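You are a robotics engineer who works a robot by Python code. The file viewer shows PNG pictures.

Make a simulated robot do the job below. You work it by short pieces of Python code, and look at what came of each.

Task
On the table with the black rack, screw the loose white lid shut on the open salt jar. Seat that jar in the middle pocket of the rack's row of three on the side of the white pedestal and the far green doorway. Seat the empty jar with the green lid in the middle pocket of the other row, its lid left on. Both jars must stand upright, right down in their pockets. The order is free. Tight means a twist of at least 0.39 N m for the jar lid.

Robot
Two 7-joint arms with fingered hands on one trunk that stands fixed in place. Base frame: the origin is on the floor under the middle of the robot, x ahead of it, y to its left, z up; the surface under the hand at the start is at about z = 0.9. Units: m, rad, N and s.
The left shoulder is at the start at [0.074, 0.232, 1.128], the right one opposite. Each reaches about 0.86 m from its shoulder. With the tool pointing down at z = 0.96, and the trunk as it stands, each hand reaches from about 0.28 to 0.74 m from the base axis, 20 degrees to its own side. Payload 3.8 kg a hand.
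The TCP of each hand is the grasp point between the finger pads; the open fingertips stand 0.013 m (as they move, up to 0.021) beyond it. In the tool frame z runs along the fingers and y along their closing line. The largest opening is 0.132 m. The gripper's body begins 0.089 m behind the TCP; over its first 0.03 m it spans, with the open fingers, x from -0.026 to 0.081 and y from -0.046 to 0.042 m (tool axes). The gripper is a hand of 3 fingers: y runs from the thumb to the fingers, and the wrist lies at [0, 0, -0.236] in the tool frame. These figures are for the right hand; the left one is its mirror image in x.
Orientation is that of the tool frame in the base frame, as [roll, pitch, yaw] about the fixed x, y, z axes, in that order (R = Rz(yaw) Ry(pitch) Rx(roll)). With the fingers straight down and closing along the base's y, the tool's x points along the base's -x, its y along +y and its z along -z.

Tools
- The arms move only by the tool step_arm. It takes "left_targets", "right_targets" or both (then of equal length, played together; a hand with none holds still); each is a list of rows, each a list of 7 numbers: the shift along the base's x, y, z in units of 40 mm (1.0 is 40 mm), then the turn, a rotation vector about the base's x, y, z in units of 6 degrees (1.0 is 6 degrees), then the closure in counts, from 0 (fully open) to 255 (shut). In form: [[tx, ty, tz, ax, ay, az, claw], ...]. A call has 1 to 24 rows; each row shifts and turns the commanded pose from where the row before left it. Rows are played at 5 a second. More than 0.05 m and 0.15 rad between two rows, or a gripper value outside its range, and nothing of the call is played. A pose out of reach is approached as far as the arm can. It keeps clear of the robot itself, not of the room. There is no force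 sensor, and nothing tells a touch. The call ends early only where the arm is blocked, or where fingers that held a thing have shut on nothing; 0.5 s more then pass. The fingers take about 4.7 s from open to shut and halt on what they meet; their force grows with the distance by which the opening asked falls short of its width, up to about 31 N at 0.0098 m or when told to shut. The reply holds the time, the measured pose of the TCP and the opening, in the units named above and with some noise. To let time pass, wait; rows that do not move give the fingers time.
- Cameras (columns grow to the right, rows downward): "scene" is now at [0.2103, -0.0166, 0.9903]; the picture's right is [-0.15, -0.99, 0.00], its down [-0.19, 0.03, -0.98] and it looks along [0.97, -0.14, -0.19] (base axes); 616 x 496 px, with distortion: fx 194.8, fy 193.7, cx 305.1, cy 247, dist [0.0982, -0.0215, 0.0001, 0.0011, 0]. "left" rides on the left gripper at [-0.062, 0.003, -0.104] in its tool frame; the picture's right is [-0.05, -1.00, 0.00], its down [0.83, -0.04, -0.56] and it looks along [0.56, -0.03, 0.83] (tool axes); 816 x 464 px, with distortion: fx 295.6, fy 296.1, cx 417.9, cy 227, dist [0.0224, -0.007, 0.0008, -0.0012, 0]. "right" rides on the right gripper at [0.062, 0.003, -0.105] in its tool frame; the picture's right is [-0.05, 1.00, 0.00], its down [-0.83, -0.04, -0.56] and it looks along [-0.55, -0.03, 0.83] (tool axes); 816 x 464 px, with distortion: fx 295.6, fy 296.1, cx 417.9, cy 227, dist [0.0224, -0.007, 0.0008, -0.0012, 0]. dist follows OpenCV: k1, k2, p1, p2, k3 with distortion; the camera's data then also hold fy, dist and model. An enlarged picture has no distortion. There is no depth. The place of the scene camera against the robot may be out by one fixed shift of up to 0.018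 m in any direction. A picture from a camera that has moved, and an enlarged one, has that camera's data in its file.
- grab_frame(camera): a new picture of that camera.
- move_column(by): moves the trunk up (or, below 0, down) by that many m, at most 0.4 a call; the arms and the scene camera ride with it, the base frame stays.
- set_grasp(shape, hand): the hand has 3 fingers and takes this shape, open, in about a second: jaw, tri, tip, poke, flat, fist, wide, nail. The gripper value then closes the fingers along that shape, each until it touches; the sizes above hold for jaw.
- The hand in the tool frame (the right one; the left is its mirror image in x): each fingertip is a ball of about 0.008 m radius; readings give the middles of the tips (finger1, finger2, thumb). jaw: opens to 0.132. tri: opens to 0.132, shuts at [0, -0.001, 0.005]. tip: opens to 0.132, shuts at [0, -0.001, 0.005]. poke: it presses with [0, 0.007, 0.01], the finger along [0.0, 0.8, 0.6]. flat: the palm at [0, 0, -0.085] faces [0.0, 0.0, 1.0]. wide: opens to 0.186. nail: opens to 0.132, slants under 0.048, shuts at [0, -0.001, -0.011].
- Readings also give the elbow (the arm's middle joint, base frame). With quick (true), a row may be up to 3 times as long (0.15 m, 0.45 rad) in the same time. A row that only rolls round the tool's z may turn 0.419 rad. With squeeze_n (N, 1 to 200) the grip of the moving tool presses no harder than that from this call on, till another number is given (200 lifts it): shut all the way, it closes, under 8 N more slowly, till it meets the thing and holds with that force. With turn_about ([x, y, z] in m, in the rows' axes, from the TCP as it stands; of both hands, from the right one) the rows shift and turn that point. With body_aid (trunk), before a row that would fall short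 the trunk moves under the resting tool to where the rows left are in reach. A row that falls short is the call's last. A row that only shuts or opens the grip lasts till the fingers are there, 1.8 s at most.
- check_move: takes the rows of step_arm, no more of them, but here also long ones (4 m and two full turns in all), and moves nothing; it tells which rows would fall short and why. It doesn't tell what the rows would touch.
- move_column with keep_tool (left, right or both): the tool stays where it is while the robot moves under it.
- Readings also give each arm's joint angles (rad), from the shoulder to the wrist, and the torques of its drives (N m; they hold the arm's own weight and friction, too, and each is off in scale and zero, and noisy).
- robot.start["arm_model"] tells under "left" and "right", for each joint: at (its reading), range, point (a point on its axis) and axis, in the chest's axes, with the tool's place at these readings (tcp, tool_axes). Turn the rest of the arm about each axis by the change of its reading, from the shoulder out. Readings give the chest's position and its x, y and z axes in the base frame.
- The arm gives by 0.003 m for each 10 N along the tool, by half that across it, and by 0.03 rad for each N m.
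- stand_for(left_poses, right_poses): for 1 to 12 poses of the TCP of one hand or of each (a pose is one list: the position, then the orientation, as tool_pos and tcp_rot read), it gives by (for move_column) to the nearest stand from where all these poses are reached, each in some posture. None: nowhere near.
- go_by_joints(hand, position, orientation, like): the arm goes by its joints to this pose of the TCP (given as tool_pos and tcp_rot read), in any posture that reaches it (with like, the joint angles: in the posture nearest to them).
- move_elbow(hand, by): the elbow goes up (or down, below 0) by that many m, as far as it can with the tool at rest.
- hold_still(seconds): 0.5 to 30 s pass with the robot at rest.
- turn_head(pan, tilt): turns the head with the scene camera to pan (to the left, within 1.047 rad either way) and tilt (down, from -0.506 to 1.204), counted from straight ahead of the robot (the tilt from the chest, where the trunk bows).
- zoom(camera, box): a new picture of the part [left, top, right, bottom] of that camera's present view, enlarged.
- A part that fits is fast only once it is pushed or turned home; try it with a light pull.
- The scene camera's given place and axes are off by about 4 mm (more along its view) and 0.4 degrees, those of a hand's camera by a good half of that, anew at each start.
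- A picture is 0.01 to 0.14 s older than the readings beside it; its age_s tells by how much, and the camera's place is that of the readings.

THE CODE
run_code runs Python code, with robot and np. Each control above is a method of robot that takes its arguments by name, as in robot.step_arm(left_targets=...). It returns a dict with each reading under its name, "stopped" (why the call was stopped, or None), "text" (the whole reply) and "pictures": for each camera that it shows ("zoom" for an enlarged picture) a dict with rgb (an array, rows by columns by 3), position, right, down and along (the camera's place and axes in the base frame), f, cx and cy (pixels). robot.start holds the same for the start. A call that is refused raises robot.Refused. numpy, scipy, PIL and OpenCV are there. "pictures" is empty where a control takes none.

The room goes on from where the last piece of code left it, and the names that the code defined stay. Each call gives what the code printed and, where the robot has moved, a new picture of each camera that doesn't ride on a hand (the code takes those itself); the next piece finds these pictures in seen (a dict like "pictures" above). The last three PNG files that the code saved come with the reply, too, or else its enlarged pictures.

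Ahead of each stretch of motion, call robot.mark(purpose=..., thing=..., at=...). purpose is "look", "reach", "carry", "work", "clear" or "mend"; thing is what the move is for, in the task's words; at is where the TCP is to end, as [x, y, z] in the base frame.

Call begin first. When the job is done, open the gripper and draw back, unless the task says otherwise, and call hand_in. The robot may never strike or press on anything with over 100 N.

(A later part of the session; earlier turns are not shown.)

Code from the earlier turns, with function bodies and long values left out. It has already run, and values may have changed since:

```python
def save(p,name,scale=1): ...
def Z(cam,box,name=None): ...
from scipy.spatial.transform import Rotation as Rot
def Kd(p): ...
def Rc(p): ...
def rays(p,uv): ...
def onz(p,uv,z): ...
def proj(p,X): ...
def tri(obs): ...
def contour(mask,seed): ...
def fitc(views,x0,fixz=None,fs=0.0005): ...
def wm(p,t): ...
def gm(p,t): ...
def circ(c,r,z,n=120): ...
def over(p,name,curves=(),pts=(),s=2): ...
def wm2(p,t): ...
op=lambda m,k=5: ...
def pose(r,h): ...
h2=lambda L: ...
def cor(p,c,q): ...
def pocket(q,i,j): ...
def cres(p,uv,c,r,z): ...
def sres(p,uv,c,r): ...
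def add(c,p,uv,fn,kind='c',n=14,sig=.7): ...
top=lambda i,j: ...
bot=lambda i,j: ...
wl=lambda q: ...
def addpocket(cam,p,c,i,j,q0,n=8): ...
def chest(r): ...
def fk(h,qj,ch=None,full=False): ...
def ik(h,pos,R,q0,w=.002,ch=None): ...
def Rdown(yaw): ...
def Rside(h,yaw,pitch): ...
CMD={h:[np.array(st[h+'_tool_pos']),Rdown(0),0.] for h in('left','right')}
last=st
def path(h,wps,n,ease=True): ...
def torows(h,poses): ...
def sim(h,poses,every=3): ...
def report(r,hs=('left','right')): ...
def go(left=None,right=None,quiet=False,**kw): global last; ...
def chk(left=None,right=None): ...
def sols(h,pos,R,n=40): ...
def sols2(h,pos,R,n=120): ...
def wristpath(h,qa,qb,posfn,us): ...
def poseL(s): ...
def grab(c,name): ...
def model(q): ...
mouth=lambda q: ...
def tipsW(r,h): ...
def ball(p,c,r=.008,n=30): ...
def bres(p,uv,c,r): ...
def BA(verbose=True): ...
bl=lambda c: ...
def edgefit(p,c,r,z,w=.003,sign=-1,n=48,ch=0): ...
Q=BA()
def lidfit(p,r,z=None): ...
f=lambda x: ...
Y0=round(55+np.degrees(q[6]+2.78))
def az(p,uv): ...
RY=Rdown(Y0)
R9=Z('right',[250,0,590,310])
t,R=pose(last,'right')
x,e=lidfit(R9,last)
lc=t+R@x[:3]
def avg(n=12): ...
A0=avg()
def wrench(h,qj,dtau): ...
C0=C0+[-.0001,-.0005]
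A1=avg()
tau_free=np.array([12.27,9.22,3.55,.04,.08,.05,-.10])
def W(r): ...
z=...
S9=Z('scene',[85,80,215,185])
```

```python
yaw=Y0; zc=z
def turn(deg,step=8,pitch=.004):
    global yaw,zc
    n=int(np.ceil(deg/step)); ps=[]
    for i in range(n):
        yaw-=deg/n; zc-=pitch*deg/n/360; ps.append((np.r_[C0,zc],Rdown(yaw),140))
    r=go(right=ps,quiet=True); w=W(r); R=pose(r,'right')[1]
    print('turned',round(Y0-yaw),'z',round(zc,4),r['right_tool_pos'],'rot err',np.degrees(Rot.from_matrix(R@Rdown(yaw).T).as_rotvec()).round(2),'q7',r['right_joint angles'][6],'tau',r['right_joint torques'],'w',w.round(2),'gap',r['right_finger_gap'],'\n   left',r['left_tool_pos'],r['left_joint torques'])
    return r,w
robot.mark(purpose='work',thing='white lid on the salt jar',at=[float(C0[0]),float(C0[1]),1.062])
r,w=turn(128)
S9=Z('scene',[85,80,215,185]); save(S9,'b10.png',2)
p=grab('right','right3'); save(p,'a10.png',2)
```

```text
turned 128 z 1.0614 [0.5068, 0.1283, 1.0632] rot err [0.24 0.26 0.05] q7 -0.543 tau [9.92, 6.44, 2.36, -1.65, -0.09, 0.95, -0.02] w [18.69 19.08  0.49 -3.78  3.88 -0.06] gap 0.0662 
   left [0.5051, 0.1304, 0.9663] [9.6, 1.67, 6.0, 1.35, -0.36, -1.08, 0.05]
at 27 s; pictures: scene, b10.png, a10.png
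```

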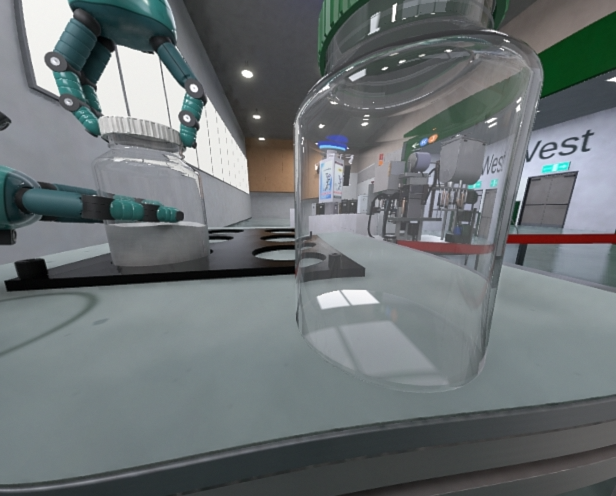

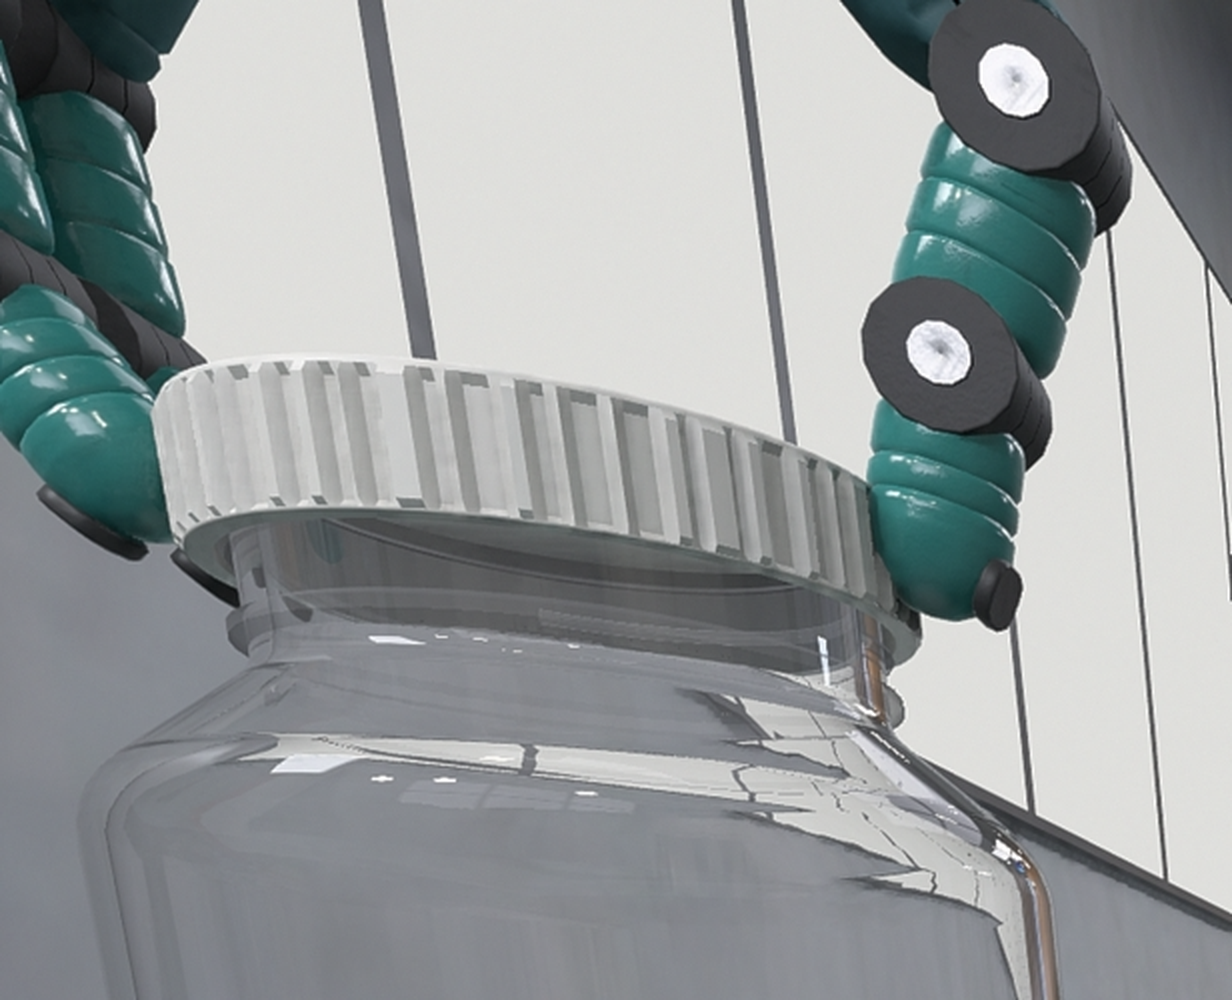

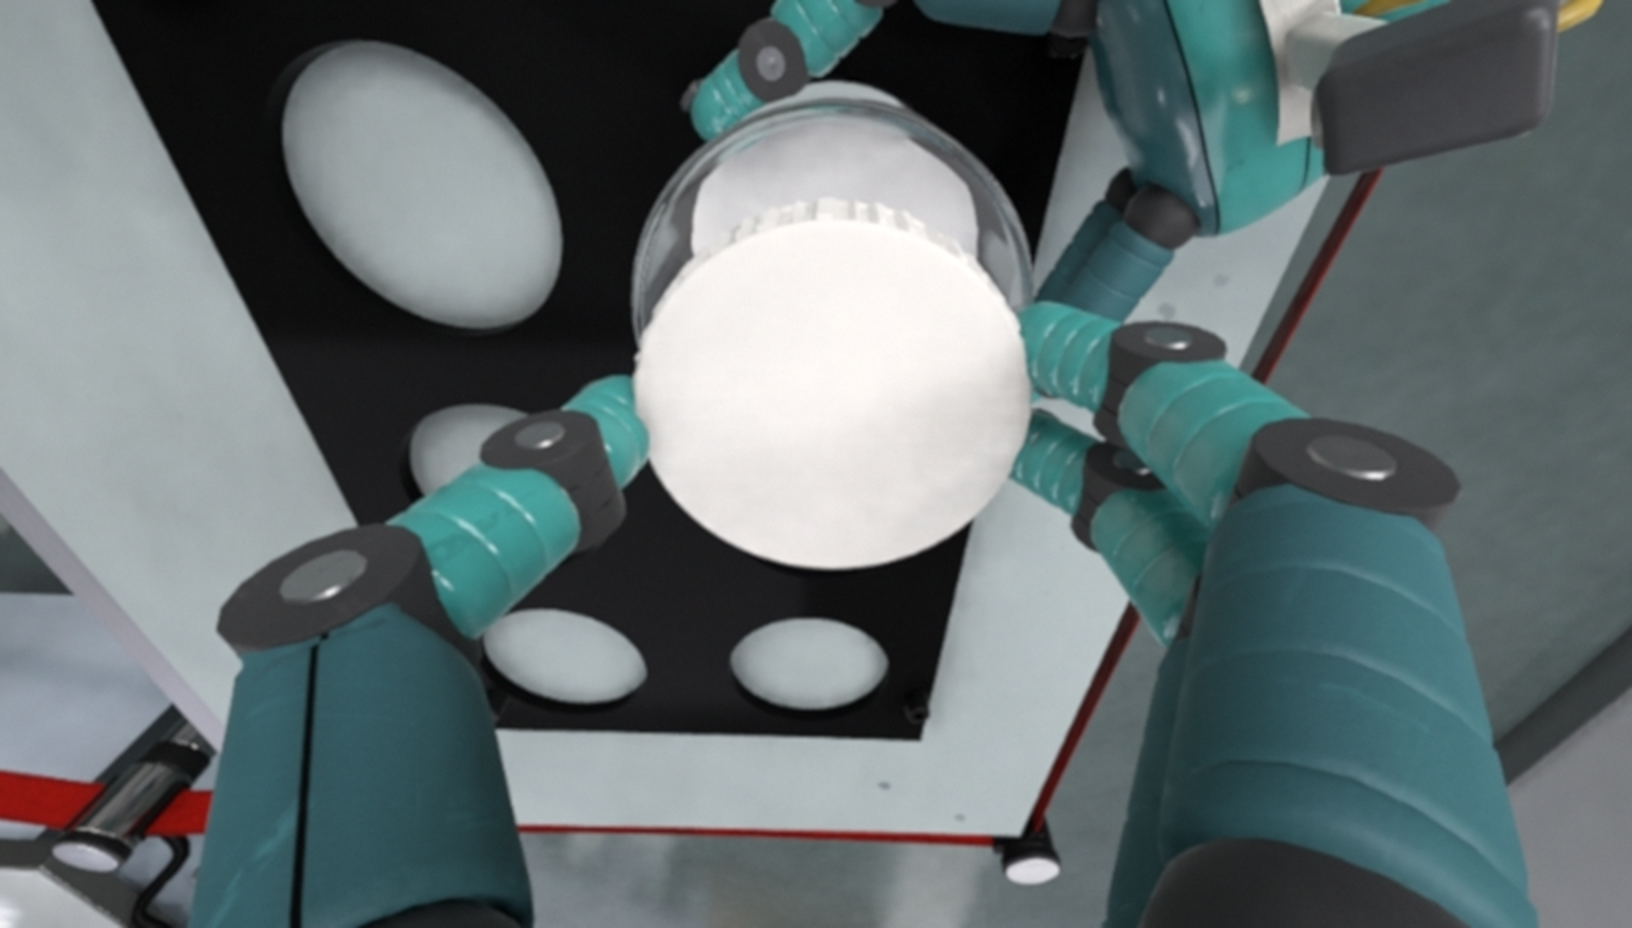

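```python
def wrench(h,qj,dtau):
    pos,R,pts,ax=fk(h,qj,chest(last),True)
    J=np.vstack([np.cross(ax,pos-pts).T,ax.T[2:3]]); Wt=1/np.array([.3,.3,.2,.2,.08,.08,.04])
    return np.linalg.lstsq(J.T*Wt[:,None],dtau*Wt,rcond=None)[0]
print(W(last))
C0=C0+[-.0006,0]
r,w=turn(120,pitch=.005)
S9=Z('scene',[85,80,215,185]); save(S9,'b11.png',2)
p=grab('right','right4'); save(p,'a11.png',2)
```

```text
[ 2.8277  3.3236 -5.7473 -0.1185]
turned 248 z 1.0597 [0.5079, 0.1293, 1.0632] rot err [ 0.22 -0.2   0.18] q7 1.524 tau [10.38, 9.38, 1.94, -2.39, -0.2, -0.04, -0.05] w [ 2.29 -1.26 -2.14 -0.11] gap 0.0662 
   left [0.5052, 0.1301, 0.9662] [9.98, 3.05, 5.69, 0.52, 0.0, -0.93, 0.04]
at 30 s; pictures: scene, b11.png, a11.png
```

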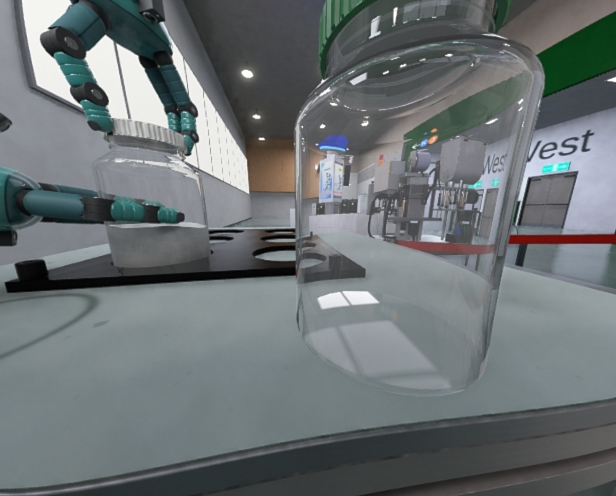

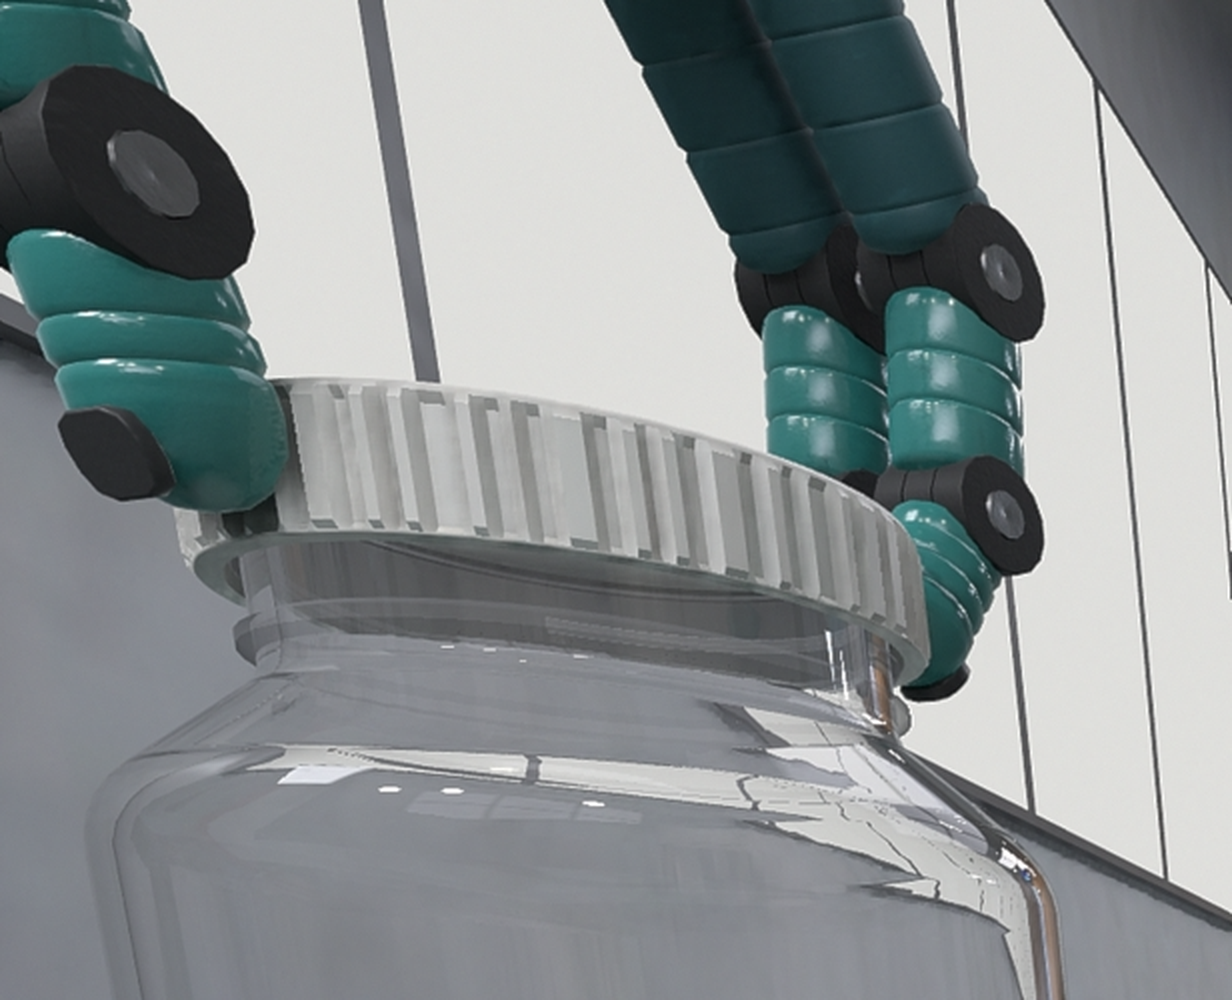

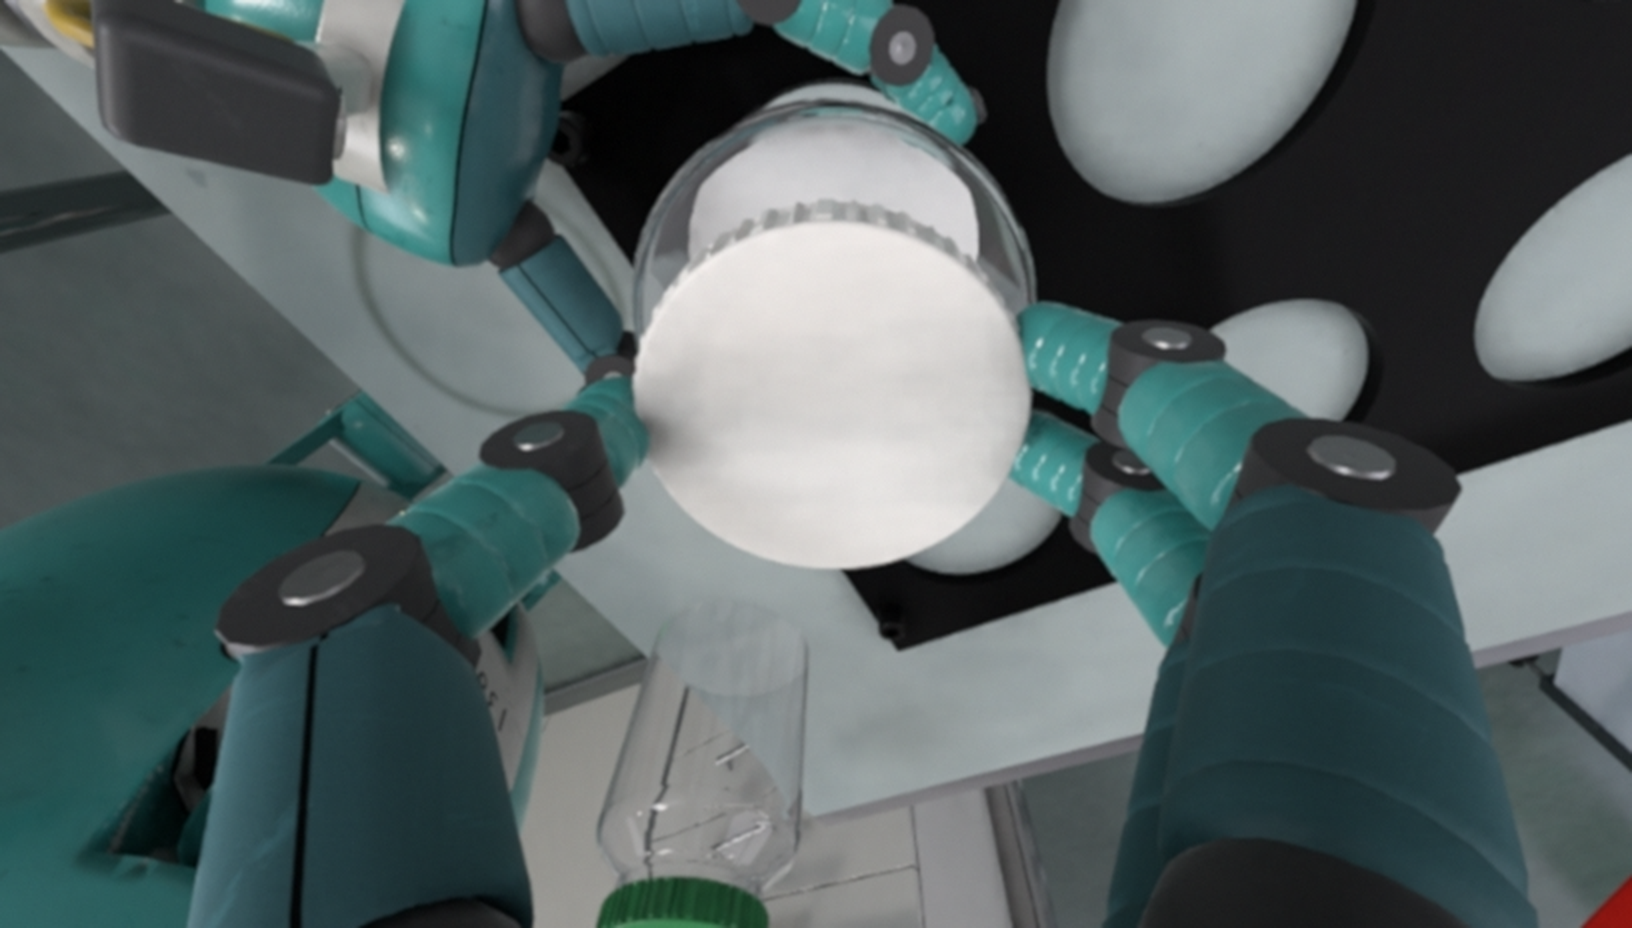

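```python
while last['right_joint angles'][6]<2.86:
    tq=last['right_joint torques'][6]+.10
    d=min(16 if tq<.2 else 6, np.degrees(2.95-last['right_joint angles'][6]))
    r,w=turn(d,pitch=.003)
    if r['stopped'] or r['right_joint torques'][6]+.10>.65: break
S9=Z('scene',[85,80,215,185]); save(S9,'b12.png',2)
p=grab('right','right5'); save(p,'a12.png',2)
```

```text
turned 264 z 1.0596 [0.5081, 0.1292, 1.0629] rot err [ 0.33 -0.32  0.19] q7 1.799 tau [9.8, 8.2, 1.15, -2.92, -0.3, -0.44, -0.01] w [ 2.01 -2.59 -3.66 -0.16] gap 0.0662 
   left [0.5051, 0.13, 0.9663] [9.74, 3.77, 5.56, 0.35, -0.11, -1.0, 0.08]
turned 280 z 1.0594 [0.5082, 0.129, 1.0627] rot err [ 0.22 -0.27  0.15] q7 2.077 tau [9.38, 8.18, 1.68, -1.32, 0.07, -0.46, -0.01] w [ 0.17 -2.1  -4.51 -0.14] gap 0.0661 
   left [0.5051, 0.1299, 0.9662] [9.55, 4.1, 5.42, 0.22, 0.18, -1.05, 0.0]
turned 296 z 1.0593 [0.5073, 0.1302, 1.0615] rot err [ 0.07 -0.34 -0.12] q7 2.347 tau [9.74, 8.39, 1.38, -1.35, 0.08, -0.6, -0.04] w [ 0.03 -2.74 -3.96 -0.12] gap 0.0661 
   left [0.5052, 0.1299, 0.9662] [9.73, 3.43, 5.39, -0.36, 0.19, -1.04, 0.04]
turned 312 z 1.0592 [0.5076, 0.1301, 1.0611] rot err [ 0.22 -0.34  0.12] q7 2.611 tau [8.75, 7.38, 1.26, -1.69, 0.1, -0.82, -0.05] w [-0.32 -3.18 -5.13 -0.12] gap 0.0661 
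   left [0.5051, 0.1299, 0.9662] [9.19, 3.98, 4.36, -0.03, 0.24, -0.45, 0.02]
turned 328 z 1.059 [0.5078, 0.1301, 1.0613] rot err [ 0.2  -0.05  0.19] q7 2.88 tau [10.86, 7.47, 1.96, -2.84, 0.04, -0.1, -0.05] w [ 1.42 -0.61 -1.79 -0.12] gap 0.0661 
   left [0.5051, 0.13, 0.9662] [9.88, 3.95, 5.45, 0.28, 0.03, -0.86, 0.06]
at 35 s; pictures: scene, b12.png, a12.png
```

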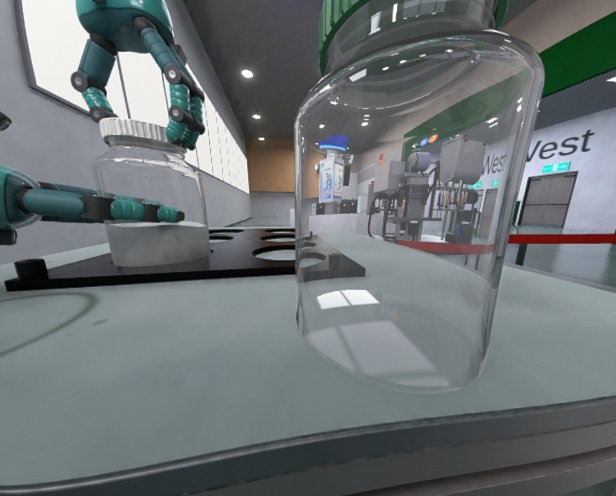

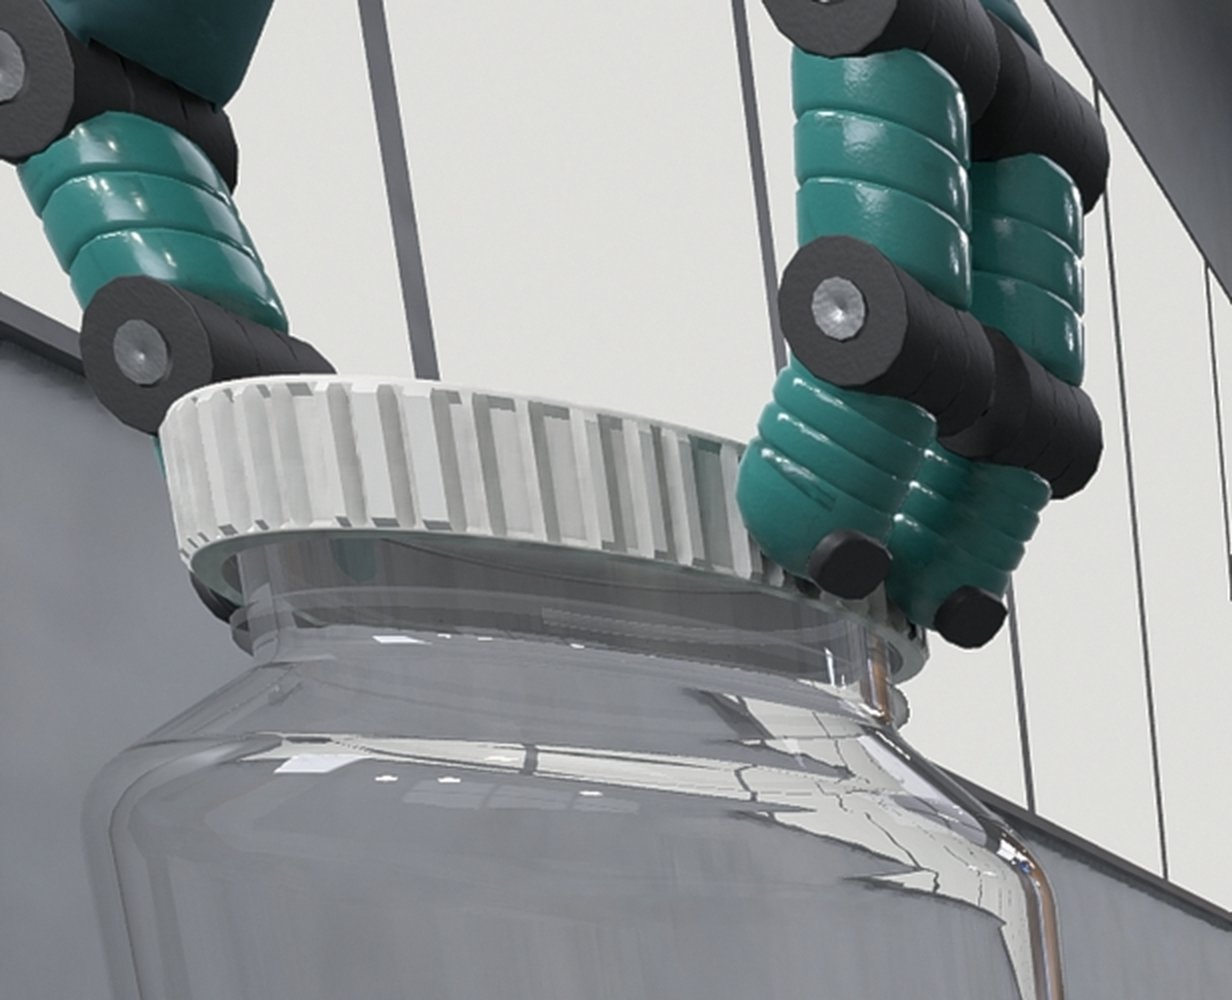

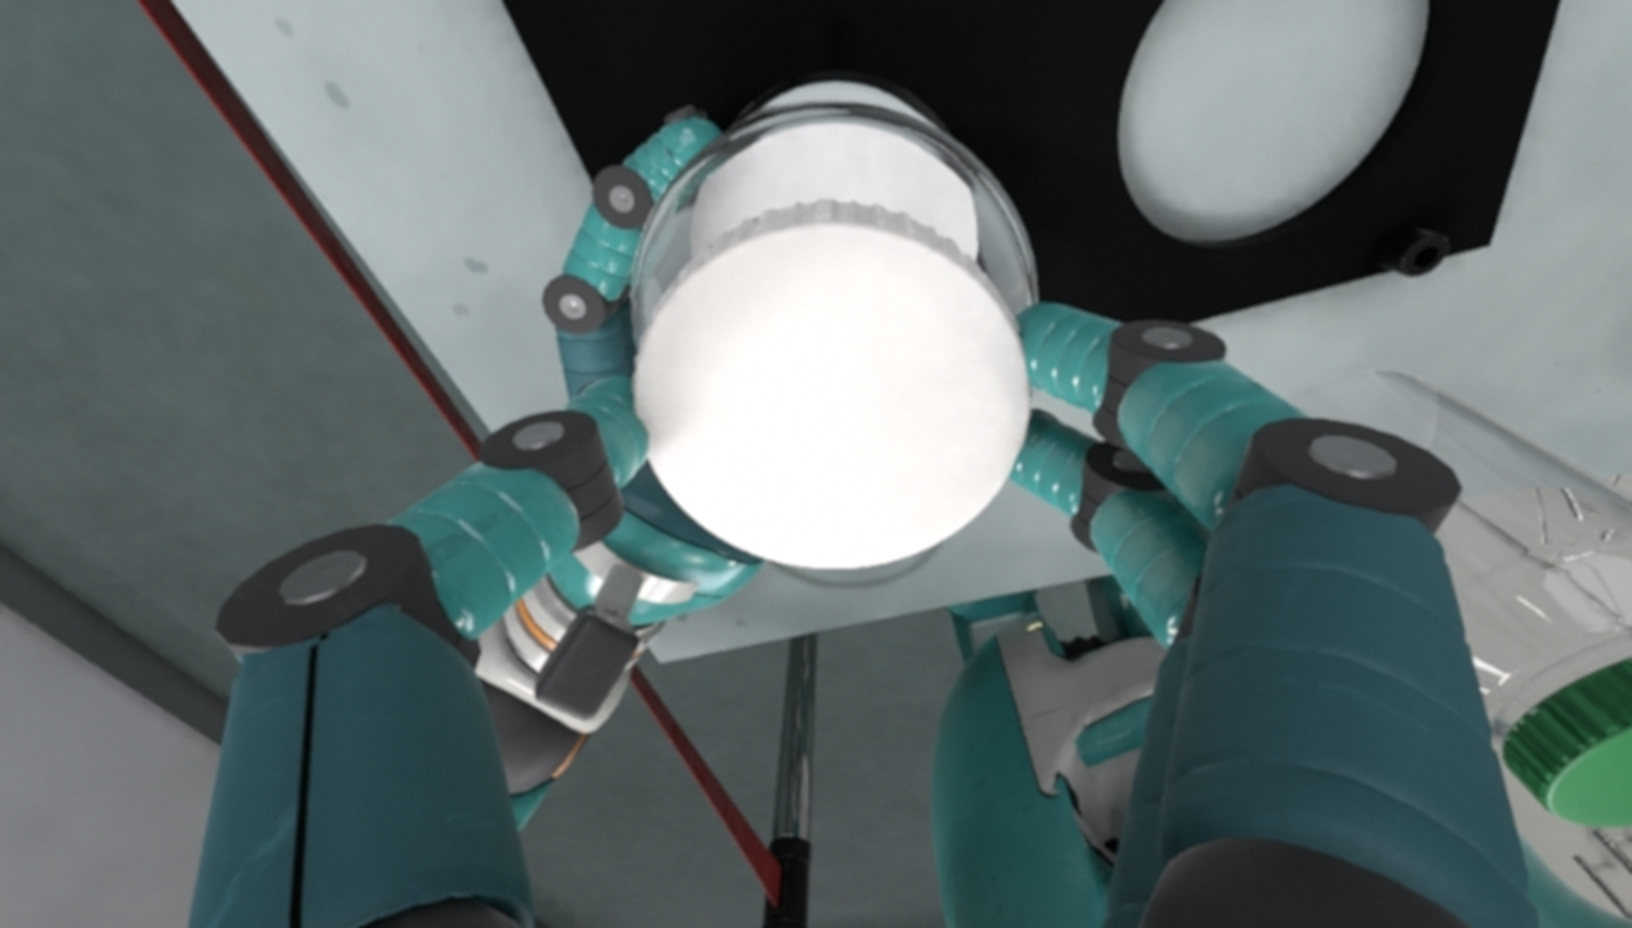

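```python
robot.mark(purpose='work',thing='white lid on the salt jar',at=[float(C0[0]),float(C0[1]),1.06])
C0=np.array([.5077,.1291]); zc=1.0605
ps=[(np.r_[C0,zc],Rdown(yaw),90)]
for d in(10,20,22,22,22,22,20,12):
    yaw+=d; ps.append((np.r_[C0,zc],Rdown(yaw),90))
ps+=[(np.r_[C0,zc],Rdown(yaw),140)]*2
r=go(right=ps); print(W(r))
Y0=yaw+328
S9=Z('scene',[85,80,215,185]); save(S9,'b13.png',2)
R10=Z('right',[270,60,570,310]); save(R10,'a13.png',2)
```

```text
t 38.0 stopped None chest [0.0311, -0.0007, 1.1068]
right [0.5081 0.1282 1.0601] err mm [ 0.4 -0.9 -0.4] rot err deg [0.14 0.1  0.02] gap 0.0665 
  tips [[0.0124, 0.0408, 0.004], [-0.0123, 0.041, 0.0048], [0.0004, -0.0428, 0.0045]] 
  q [2.391, 0.271, -1.374, 0.862, 1.93, -1.728, 0.332] tau [12.33, 8.9, 3.64, -2.65, -0.05, 0.23, -0.19] el [0.3578, -0.1269, 1.2377]
[1.9163 0.4084 1.2183 0.0335]
at 38 s; pictures: scene, b13.png, a13.png
```

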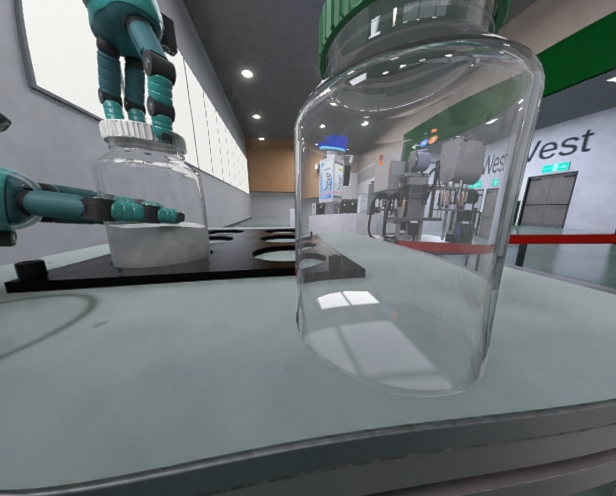

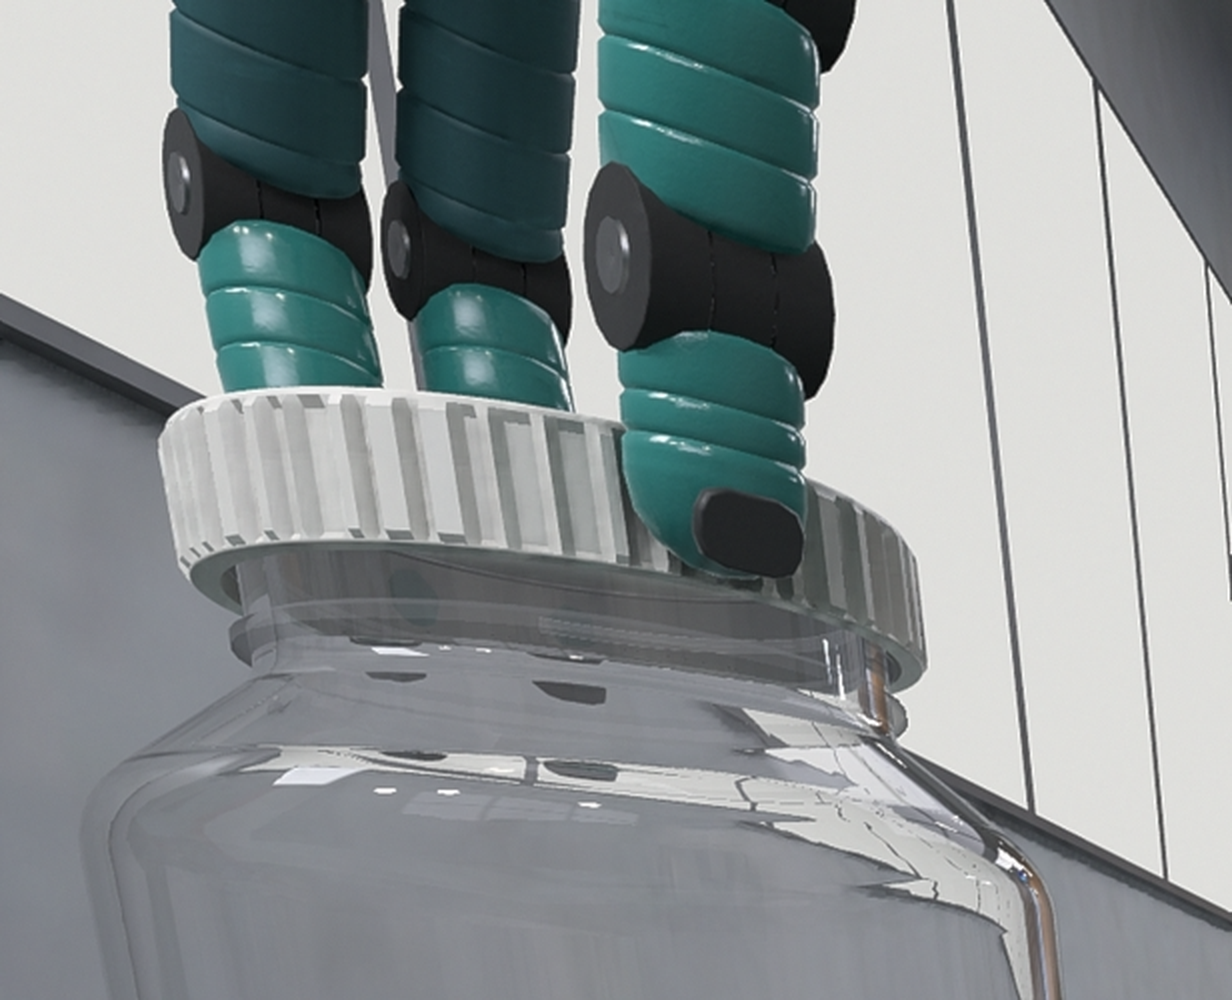

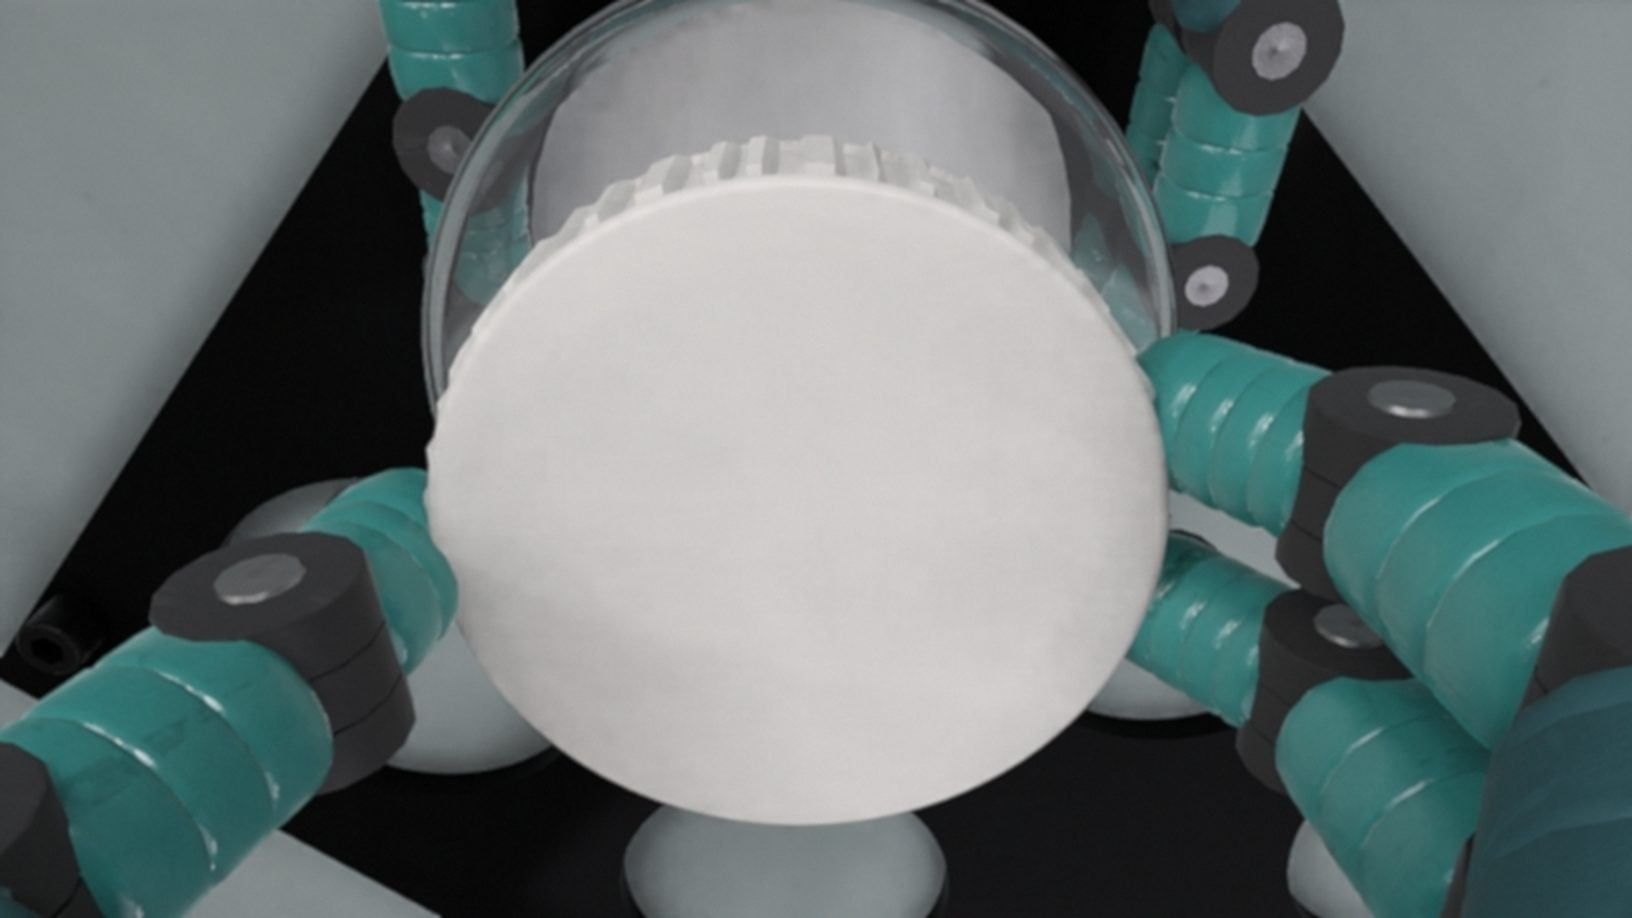

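```python
while last['right_joint angles'][6]<2.86:
    tq=last['right_joint torques'][6]+.10
    d=min(16 if tq<.2 else 6, np.degrees(2.95-last['right_joint angles'][6]))
    r,w=turn(d,pitch=.005)
    if r['stopped'] or r['right_joint torques'][6]+.10>.65: break
S9=Z('scene',[85,80,215,185]); save(S9,'b14.png',2)
R11=Z('right',[270,60,570,310]); save(R11,'a14.png',2)
```

```text
turned 344 z 1.0603 [0.5081, 0.1286, 1.0599] rot err [ 0.22 -0.04  0.44] q7 0.6 tau [12.07, 8.83, 3.51, -3.32, 0.0, 0.13, 0.24] w [ 1.44  0.32  1.16 -0.4 ] gap 0.0661 
   left [0.5054, 0.1305, 0.9663] [10.09, 2.07, 5.44, 0.79, -0.2, -0.77, 0.06]
turned 350 z 1.0602 [0.5079, 0.1286, 1.0598] rot err [0.28 0.09 0.59] q7 0.703 tau [12.48, 9.76, 3.28, -3.03, 0.03, 0.39, 0.36] w [ 1.87  0.93  1.55 -0.52] gap 0.0661 
   left [0.5052, 0.1302, 0.9662] [9.94, 2.48, 5.33, 1.06, -0.14, -0.73, 0.11]
turned 356 z 1.0601 [0.5082, 0.1285, 1.0598] rot err [0.03 0.1  0.8 ] q7 0.798 tau [11.85, 10.26, 3.36, -3.12, -0.26, 0.47, 0.49] w [ 2.84  0.89  1.16 -0.64] gap 0.066 
   left [0.5047, 0.1293, 0.9676] [9.84, 2.06, 5.37, 0.98, -0.09, -0.76, 0.1]
turned 362 z 1.06 [0.5081, 0.1287, 1.0597] rot err [ 0.14 -0.12  1.36] q7 0.887 tau [12.68, 11.2, 2.75, -3.85, -0.26, 0.55, 0.62] w [ 3.53  0.72  2.46 -0.79] gap 0.066 
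   left [0.5047, 0.1292, 0.9676] [9.61, 2.19, 5.37, 1.01, -0.07, -0.77, 0.12]
at 40 s; pictures: scene, b14.png, a14.png
```

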